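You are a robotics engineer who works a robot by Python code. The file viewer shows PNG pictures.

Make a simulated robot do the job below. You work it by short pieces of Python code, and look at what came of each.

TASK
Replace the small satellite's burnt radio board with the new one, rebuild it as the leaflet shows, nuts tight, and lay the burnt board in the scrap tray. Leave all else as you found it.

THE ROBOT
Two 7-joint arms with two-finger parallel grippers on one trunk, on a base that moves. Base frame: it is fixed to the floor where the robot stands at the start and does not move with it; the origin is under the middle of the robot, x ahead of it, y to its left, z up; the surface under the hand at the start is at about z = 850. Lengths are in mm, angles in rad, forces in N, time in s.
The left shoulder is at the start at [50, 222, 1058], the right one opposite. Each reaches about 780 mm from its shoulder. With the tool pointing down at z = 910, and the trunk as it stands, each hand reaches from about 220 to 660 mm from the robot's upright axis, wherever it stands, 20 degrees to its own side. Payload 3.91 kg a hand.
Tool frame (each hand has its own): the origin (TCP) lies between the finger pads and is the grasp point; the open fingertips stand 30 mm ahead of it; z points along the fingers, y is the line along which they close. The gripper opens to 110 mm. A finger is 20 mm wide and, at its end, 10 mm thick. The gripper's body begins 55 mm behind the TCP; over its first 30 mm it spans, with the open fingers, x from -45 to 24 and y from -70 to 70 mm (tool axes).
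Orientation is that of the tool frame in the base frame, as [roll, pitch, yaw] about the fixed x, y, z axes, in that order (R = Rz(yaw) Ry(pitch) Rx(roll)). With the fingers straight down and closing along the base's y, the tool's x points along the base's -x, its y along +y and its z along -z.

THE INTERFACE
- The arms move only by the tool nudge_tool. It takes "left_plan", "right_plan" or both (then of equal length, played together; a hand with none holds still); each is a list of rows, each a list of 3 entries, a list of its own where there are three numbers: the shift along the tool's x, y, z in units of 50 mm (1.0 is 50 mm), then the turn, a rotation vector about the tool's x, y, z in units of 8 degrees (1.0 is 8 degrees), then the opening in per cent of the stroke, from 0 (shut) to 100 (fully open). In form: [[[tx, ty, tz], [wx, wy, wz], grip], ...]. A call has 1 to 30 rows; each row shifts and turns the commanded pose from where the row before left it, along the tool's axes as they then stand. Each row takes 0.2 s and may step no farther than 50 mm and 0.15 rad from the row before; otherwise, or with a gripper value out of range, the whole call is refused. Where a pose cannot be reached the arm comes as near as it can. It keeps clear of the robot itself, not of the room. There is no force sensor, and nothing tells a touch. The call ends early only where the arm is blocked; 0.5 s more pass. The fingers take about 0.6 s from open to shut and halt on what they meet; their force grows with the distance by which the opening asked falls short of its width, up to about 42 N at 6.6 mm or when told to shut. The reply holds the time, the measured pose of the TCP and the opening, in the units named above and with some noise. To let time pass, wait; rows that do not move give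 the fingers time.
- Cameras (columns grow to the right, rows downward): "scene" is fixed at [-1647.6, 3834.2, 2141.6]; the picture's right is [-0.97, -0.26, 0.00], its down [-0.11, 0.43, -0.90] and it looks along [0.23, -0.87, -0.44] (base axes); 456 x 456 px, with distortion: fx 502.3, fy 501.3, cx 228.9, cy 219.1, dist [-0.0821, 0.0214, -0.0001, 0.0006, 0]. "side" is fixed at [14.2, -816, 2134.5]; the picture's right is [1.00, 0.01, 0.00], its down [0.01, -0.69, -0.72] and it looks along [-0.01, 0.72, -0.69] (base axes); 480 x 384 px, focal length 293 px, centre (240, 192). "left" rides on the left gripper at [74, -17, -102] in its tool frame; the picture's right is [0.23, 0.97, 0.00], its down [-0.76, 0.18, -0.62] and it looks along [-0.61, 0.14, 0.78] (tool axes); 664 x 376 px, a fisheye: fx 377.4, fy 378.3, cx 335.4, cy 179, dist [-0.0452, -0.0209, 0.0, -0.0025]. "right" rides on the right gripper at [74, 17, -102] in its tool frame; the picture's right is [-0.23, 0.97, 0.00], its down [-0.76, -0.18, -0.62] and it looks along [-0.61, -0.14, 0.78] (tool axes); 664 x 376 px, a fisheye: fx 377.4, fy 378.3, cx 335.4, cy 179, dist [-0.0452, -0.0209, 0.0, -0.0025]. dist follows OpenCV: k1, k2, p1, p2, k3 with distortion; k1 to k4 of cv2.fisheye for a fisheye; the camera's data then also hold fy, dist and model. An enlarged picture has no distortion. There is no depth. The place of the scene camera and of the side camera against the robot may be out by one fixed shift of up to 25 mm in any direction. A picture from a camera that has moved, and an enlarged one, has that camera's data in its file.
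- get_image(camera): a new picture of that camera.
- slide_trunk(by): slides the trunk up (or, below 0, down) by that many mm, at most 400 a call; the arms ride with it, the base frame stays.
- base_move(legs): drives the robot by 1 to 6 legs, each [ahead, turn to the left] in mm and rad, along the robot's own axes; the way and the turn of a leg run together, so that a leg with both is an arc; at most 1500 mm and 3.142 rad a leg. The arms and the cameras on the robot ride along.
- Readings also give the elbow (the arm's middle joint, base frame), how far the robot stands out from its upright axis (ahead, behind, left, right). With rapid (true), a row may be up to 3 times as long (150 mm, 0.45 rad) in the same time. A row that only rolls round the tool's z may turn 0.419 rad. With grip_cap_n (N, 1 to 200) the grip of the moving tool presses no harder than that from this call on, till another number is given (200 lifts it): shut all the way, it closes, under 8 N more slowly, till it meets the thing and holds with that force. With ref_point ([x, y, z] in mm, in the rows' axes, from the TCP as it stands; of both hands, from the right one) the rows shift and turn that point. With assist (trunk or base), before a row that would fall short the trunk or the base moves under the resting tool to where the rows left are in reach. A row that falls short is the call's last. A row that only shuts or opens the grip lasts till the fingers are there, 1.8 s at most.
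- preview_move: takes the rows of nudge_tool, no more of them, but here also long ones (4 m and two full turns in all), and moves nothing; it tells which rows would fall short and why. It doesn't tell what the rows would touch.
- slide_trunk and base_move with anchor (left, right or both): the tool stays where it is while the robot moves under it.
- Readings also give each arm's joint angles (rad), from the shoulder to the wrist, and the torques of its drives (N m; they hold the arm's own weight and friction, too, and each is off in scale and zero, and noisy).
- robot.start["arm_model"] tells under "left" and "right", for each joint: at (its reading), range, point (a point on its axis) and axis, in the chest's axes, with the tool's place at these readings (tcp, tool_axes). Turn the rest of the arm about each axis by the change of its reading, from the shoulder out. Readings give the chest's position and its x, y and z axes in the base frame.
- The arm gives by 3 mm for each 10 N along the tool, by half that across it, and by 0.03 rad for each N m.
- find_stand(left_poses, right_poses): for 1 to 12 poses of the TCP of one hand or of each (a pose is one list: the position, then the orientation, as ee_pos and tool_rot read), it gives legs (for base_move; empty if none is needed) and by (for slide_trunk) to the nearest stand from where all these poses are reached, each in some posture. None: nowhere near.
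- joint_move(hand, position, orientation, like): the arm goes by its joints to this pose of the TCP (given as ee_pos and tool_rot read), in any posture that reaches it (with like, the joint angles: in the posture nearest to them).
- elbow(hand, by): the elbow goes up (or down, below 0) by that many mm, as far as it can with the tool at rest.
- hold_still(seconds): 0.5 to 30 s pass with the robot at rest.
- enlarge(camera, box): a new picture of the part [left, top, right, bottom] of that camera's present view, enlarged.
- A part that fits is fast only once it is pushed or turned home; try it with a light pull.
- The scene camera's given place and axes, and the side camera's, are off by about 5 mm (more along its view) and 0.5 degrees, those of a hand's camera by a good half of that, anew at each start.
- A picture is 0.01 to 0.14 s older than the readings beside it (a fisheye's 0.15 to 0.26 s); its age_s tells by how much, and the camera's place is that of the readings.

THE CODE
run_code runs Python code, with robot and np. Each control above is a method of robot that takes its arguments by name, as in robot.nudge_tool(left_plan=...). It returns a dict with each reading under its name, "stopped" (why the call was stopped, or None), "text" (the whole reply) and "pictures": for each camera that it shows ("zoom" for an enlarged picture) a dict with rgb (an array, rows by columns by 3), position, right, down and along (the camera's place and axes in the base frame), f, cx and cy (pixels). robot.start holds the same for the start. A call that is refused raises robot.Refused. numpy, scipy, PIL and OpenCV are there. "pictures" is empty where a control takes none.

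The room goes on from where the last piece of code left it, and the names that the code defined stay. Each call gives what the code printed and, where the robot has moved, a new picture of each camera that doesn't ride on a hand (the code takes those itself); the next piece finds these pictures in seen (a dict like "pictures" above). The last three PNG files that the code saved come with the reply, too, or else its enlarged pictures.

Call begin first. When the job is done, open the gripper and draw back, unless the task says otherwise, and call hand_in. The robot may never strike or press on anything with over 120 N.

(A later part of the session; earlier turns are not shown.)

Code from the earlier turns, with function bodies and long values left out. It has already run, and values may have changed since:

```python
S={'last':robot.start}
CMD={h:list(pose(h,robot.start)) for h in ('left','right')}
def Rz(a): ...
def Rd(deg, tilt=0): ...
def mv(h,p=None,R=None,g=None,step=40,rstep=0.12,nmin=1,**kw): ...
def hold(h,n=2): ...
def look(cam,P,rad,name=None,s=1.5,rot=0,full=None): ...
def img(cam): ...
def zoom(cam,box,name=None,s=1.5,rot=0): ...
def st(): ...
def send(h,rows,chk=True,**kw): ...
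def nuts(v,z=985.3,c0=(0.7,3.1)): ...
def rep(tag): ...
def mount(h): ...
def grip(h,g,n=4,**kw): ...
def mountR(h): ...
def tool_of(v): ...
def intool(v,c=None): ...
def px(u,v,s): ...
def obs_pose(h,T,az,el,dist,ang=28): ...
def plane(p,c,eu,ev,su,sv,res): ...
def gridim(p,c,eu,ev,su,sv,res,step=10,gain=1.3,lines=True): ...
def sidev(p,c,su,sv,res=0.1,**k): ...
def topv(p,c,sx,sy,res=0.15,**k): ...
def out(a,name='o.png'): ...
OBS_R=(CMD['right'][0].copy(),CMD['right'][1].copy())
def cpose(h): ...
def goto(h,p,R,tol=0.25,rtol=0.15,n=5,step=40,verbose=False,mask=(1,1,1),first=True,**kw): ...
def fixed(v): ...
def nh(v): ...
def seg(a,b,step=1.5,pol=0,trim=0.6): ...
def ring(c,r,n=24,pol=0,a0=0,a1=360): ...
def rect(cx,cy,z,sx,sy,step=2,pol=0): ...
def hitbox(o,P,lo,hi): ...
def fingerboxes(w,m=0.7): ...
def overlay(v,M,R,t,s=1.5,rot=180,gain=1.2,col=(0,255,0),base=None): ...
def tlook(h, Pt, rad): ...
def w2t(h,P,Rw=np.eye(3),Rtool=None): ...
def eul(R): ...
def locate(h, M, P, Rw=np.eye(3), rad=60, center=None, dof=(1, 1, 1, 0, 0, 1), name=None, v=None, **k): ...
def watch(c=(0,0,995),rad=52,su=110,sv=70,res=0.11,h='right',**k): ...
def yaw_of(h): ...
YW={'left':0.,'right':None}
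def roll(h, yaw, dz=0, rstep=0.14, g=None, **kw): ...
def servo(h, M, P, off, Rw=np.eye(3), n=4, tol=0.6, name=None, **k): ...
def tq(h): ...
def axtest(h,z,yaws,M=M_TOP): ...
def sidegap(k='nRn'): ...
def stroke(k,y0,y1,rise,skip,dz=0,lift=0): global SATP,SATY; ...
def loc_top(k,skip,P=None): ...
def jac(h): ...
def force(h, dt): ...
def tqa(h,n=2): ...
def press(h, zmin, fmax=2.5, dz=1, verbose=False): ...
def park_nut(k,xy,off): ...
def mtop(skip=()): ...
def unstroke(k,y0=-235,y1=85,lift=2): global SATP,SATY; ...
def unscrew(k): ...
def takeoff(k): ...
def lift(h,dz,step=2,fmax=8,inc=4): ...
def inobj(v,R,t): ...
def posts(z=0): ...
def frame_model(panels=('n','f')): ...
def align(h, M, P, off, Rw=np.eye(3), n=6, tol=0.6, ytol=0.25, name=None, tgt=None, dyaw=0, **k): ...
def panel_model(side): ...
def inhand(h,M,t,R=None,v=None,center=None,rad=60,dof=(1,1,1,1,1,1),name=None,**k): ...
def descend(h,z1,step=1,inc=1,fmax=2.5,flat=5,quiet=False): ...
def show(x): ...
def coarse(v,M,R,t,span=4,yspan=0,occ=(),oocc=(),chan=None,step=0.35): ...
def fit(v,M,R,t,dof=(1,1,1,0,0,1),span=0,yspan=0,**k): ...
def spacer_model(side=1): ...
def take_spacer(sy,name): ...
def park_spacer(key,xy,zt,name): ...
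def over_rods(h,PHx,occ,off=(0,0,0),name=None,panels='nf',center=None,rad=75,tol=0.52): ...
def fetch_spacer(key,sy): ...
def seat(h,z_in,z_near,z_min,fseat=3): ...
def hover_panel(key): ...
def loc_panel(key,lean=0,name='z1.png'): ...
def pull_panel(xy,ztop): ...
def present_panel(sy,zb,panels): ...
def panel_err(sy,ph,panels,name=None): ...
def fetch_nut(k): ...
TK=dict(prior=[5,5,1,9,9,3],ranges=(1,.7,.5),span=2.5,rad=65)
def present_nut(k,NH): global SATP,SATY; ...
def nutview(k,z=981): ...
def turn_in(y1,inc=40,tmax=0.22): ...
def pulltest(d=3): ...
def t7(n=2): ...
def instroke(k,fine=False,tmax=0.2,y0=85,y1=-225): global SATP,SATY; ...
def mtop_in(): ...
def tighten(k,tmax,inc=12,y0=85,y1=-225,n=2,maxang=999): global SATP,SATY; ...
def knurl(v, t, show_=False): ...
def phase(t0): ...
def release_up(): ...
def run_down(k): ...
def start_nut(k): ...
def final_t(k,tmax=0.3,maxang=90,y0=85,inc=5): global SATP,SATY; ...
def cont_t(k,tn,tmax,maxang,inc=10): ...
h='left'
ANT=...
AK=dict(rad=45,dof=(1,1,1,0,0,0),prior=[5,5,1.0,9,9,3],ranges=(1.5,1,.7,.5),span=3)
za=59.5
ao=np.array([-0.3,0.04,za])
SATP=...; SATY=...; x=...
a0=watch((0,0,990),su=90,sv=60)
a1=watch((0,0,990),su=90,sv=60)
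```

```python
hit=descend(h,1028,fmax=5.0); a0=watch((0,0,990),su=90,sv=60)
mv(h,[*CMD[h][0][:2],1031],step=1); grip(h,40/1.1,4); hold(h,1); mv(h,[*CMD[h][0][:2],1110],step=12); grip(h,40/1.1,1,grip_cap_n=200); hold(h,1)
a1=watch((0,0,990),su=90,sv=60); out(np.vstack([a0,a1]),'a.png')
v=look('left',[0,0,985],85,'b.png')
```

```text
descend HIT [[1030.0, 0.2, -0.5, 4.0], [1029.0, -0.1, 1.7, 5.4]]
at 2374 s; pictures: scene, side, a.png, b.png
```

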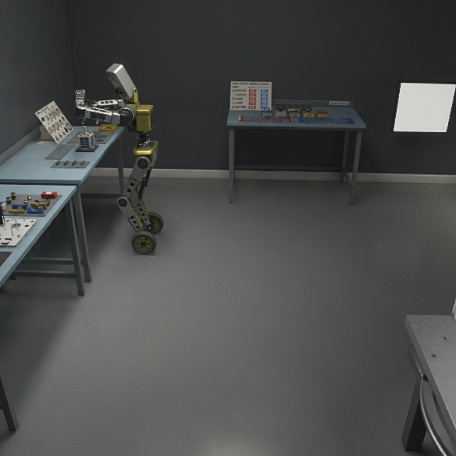

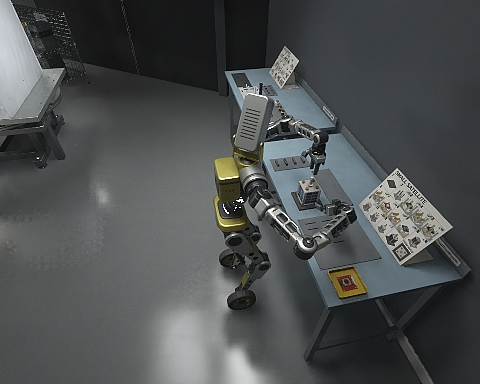

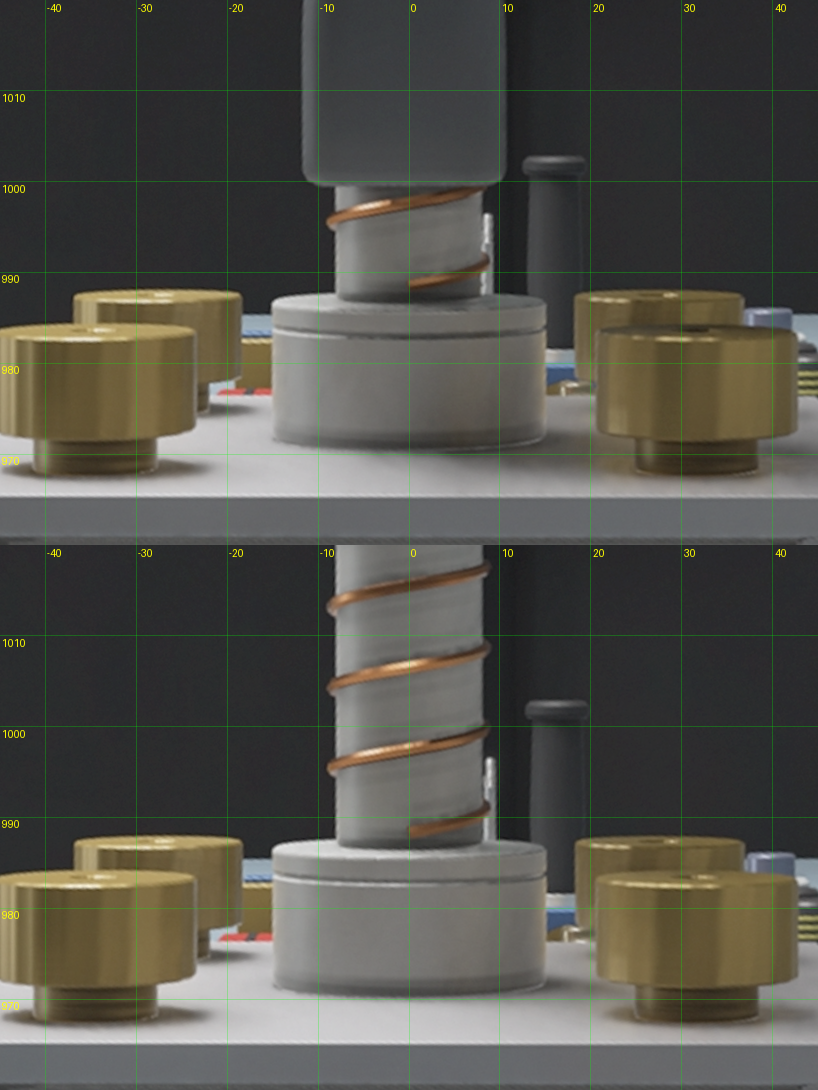

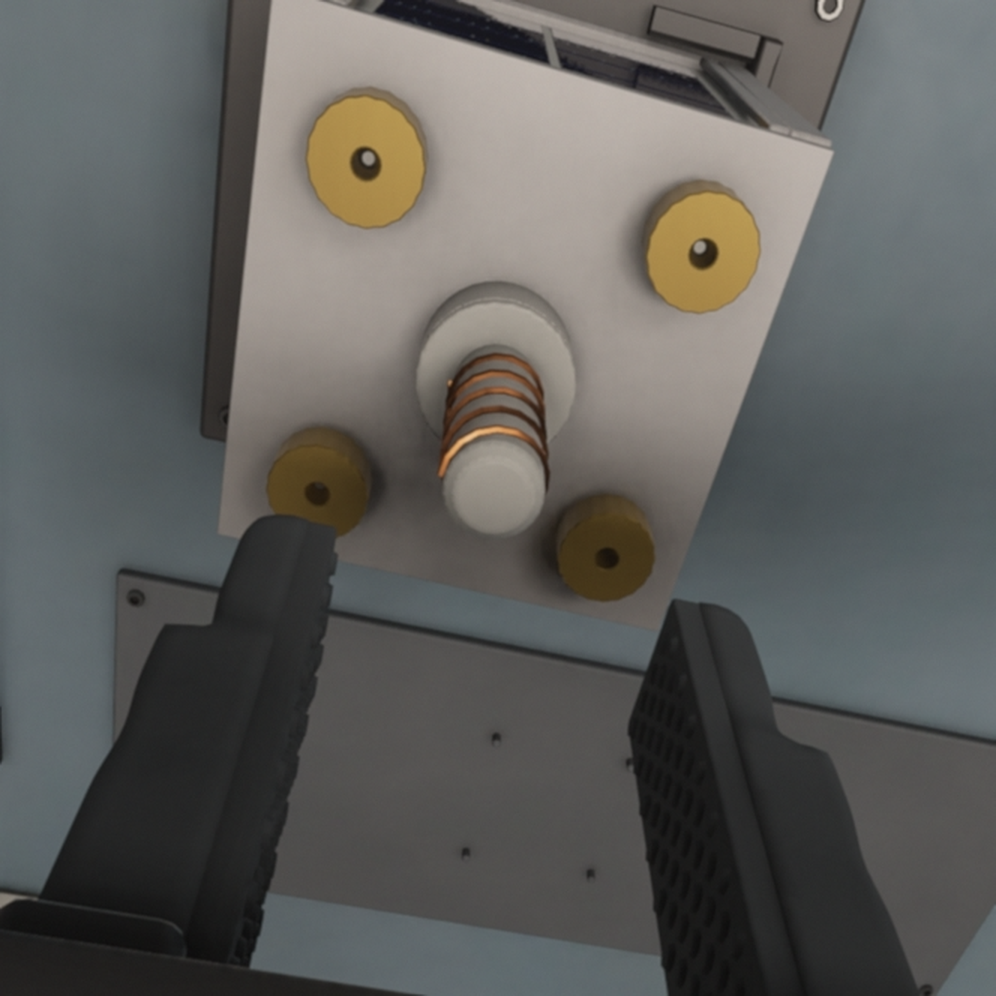

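```python
v=look('right',[0,0,945],125,'a.png',rot=0)
mv('left',[-50,250,1180],step=30); grip('left',100,3)
mv('right',OBS_R[0]+[0,-30,90]); mv('right',[0,-200,1100],Rd(90)); YW['right']=90.; roll('right',0,rstep=0.3)
mv('right',[-50,-250,1180],step=30); grip('right',100,3); hold('right',2)
st()
out(np.vstack([np.rot90(img('left')['rgb'],2),np.rot90(img('right')['rgb'],2)]),'b.png')
v=zoom('side',[255,140,470,312],'c.png')
import glob,os
print(sorted([f for f in glob.glob('*.png') if not f[0].isdigit()]))
```

```text
left [ -50.1  251.2 1178.2] rpy [-0.09 -0.17 -0.43] w 110.1 q [2.18, 1.0, -1.61, 1.87, 2.05, -1.92, 0.94] el [-220.  459. 1262.]
right [ -50.4 -249.6 1181.5] rpy [-0.26 -0.06  0.03] w 110.0 q [2.2, 0.97, -1.63, 1.86, 2.06, -1.91, 0.96] el [-217. -459. 1269.]
t 2384.3 chest [-417.1   -1.9 1159.6] [-401.0, 82.0]
['a.png', 'b.png', 'c.png', 'l.png', 'leaf.png', 'o.png', 'r.png', 's.png', 's2.png', 'z.png', 'z1.png', 'z2.png', 'z3.png']
at 2384 s; pictures: scene, side, a.png, b.png, c.png
```

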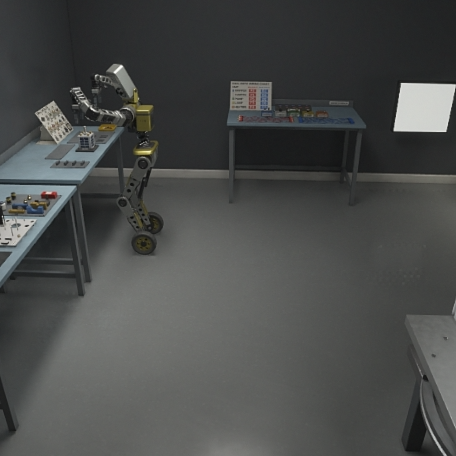

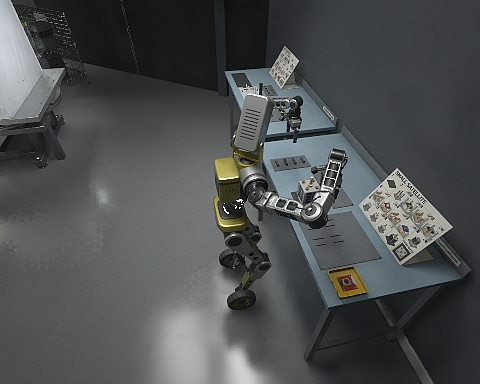

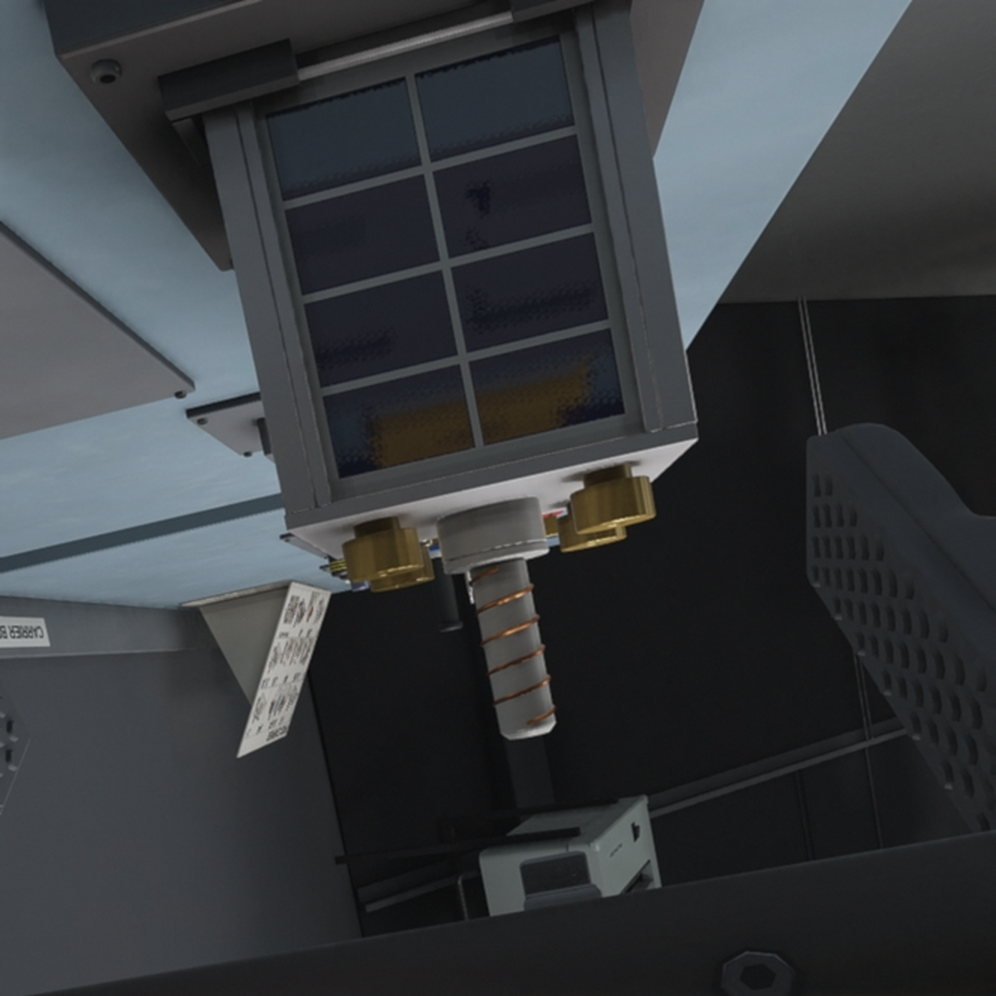

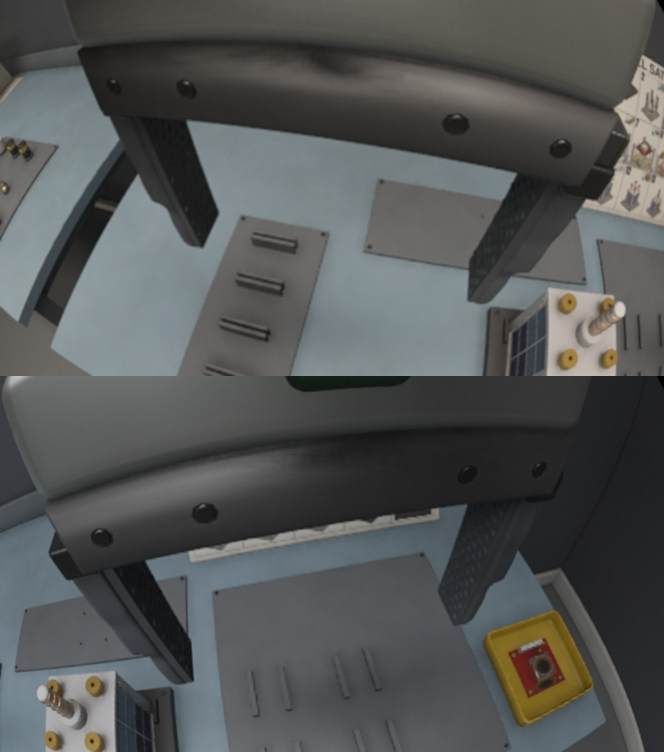

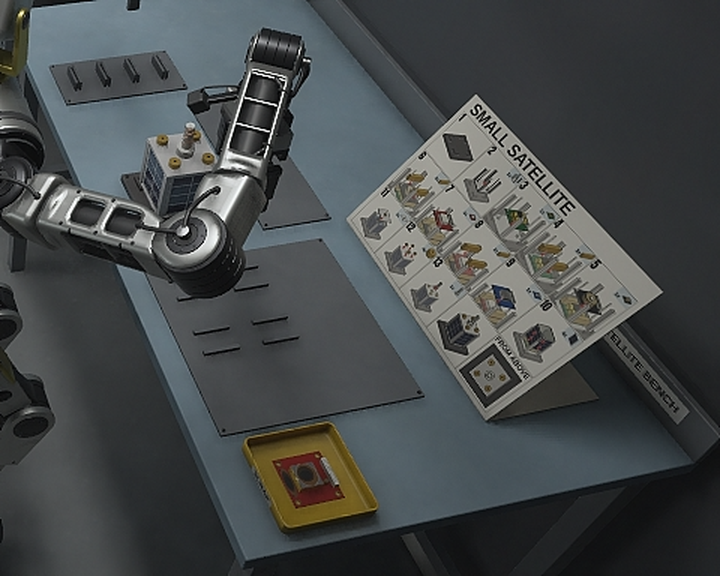

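```python
from PIL import Image
im=Image.open('leaf.png'); print(im.size); im.save('a.png')
v=look('right',[0,0,960],110,'b.png',rot=2)
```

```text
(1500, 1100)
at 2384 s; pictures: a.png, b.png
```

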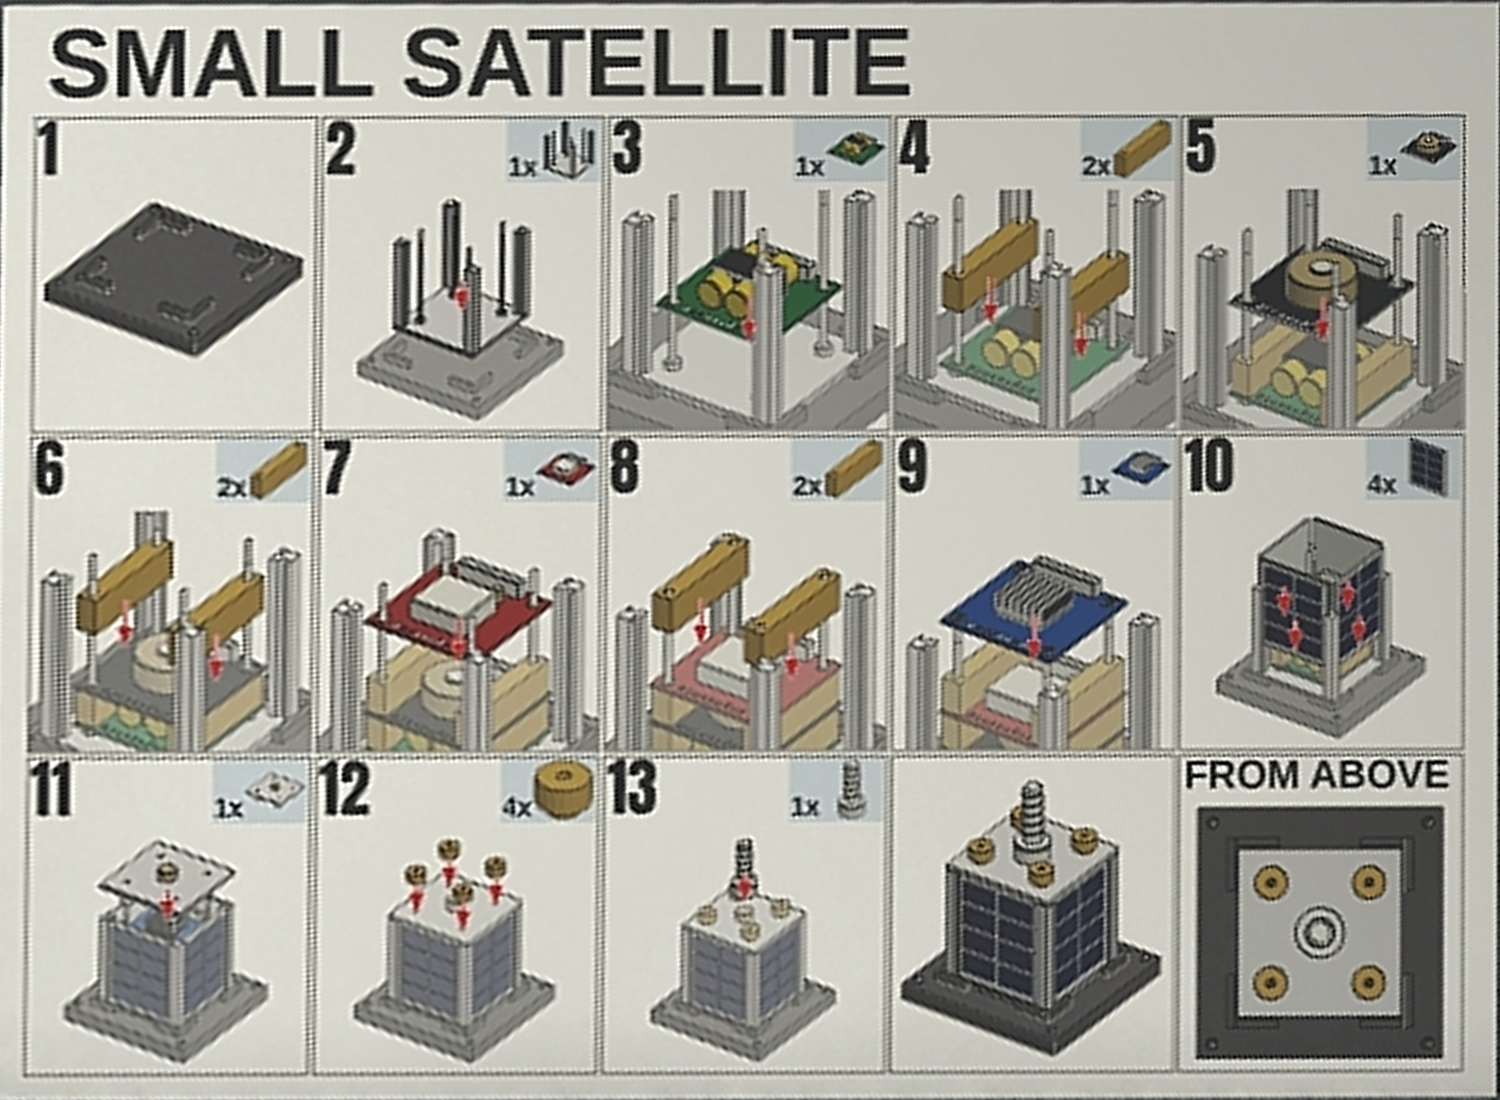

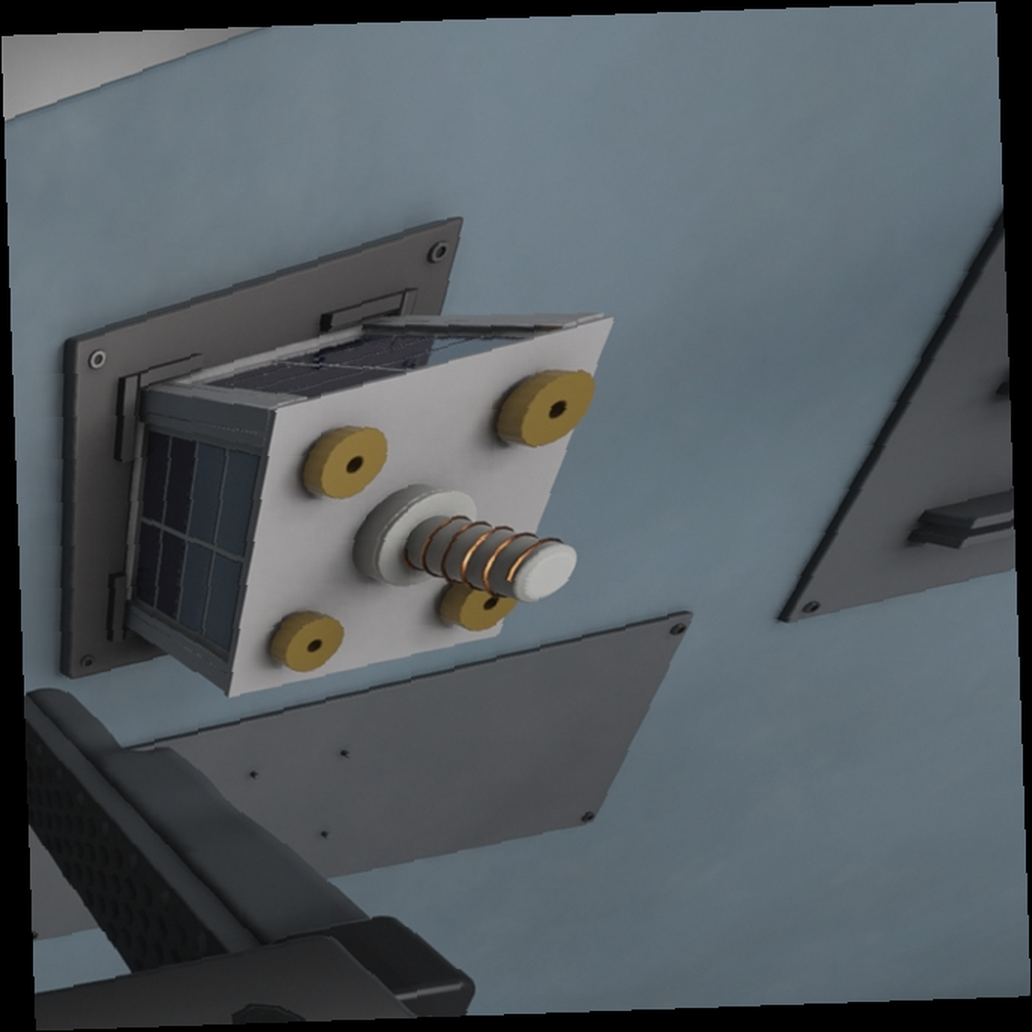

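Request:
hand_in()

```text
Handed in.
```

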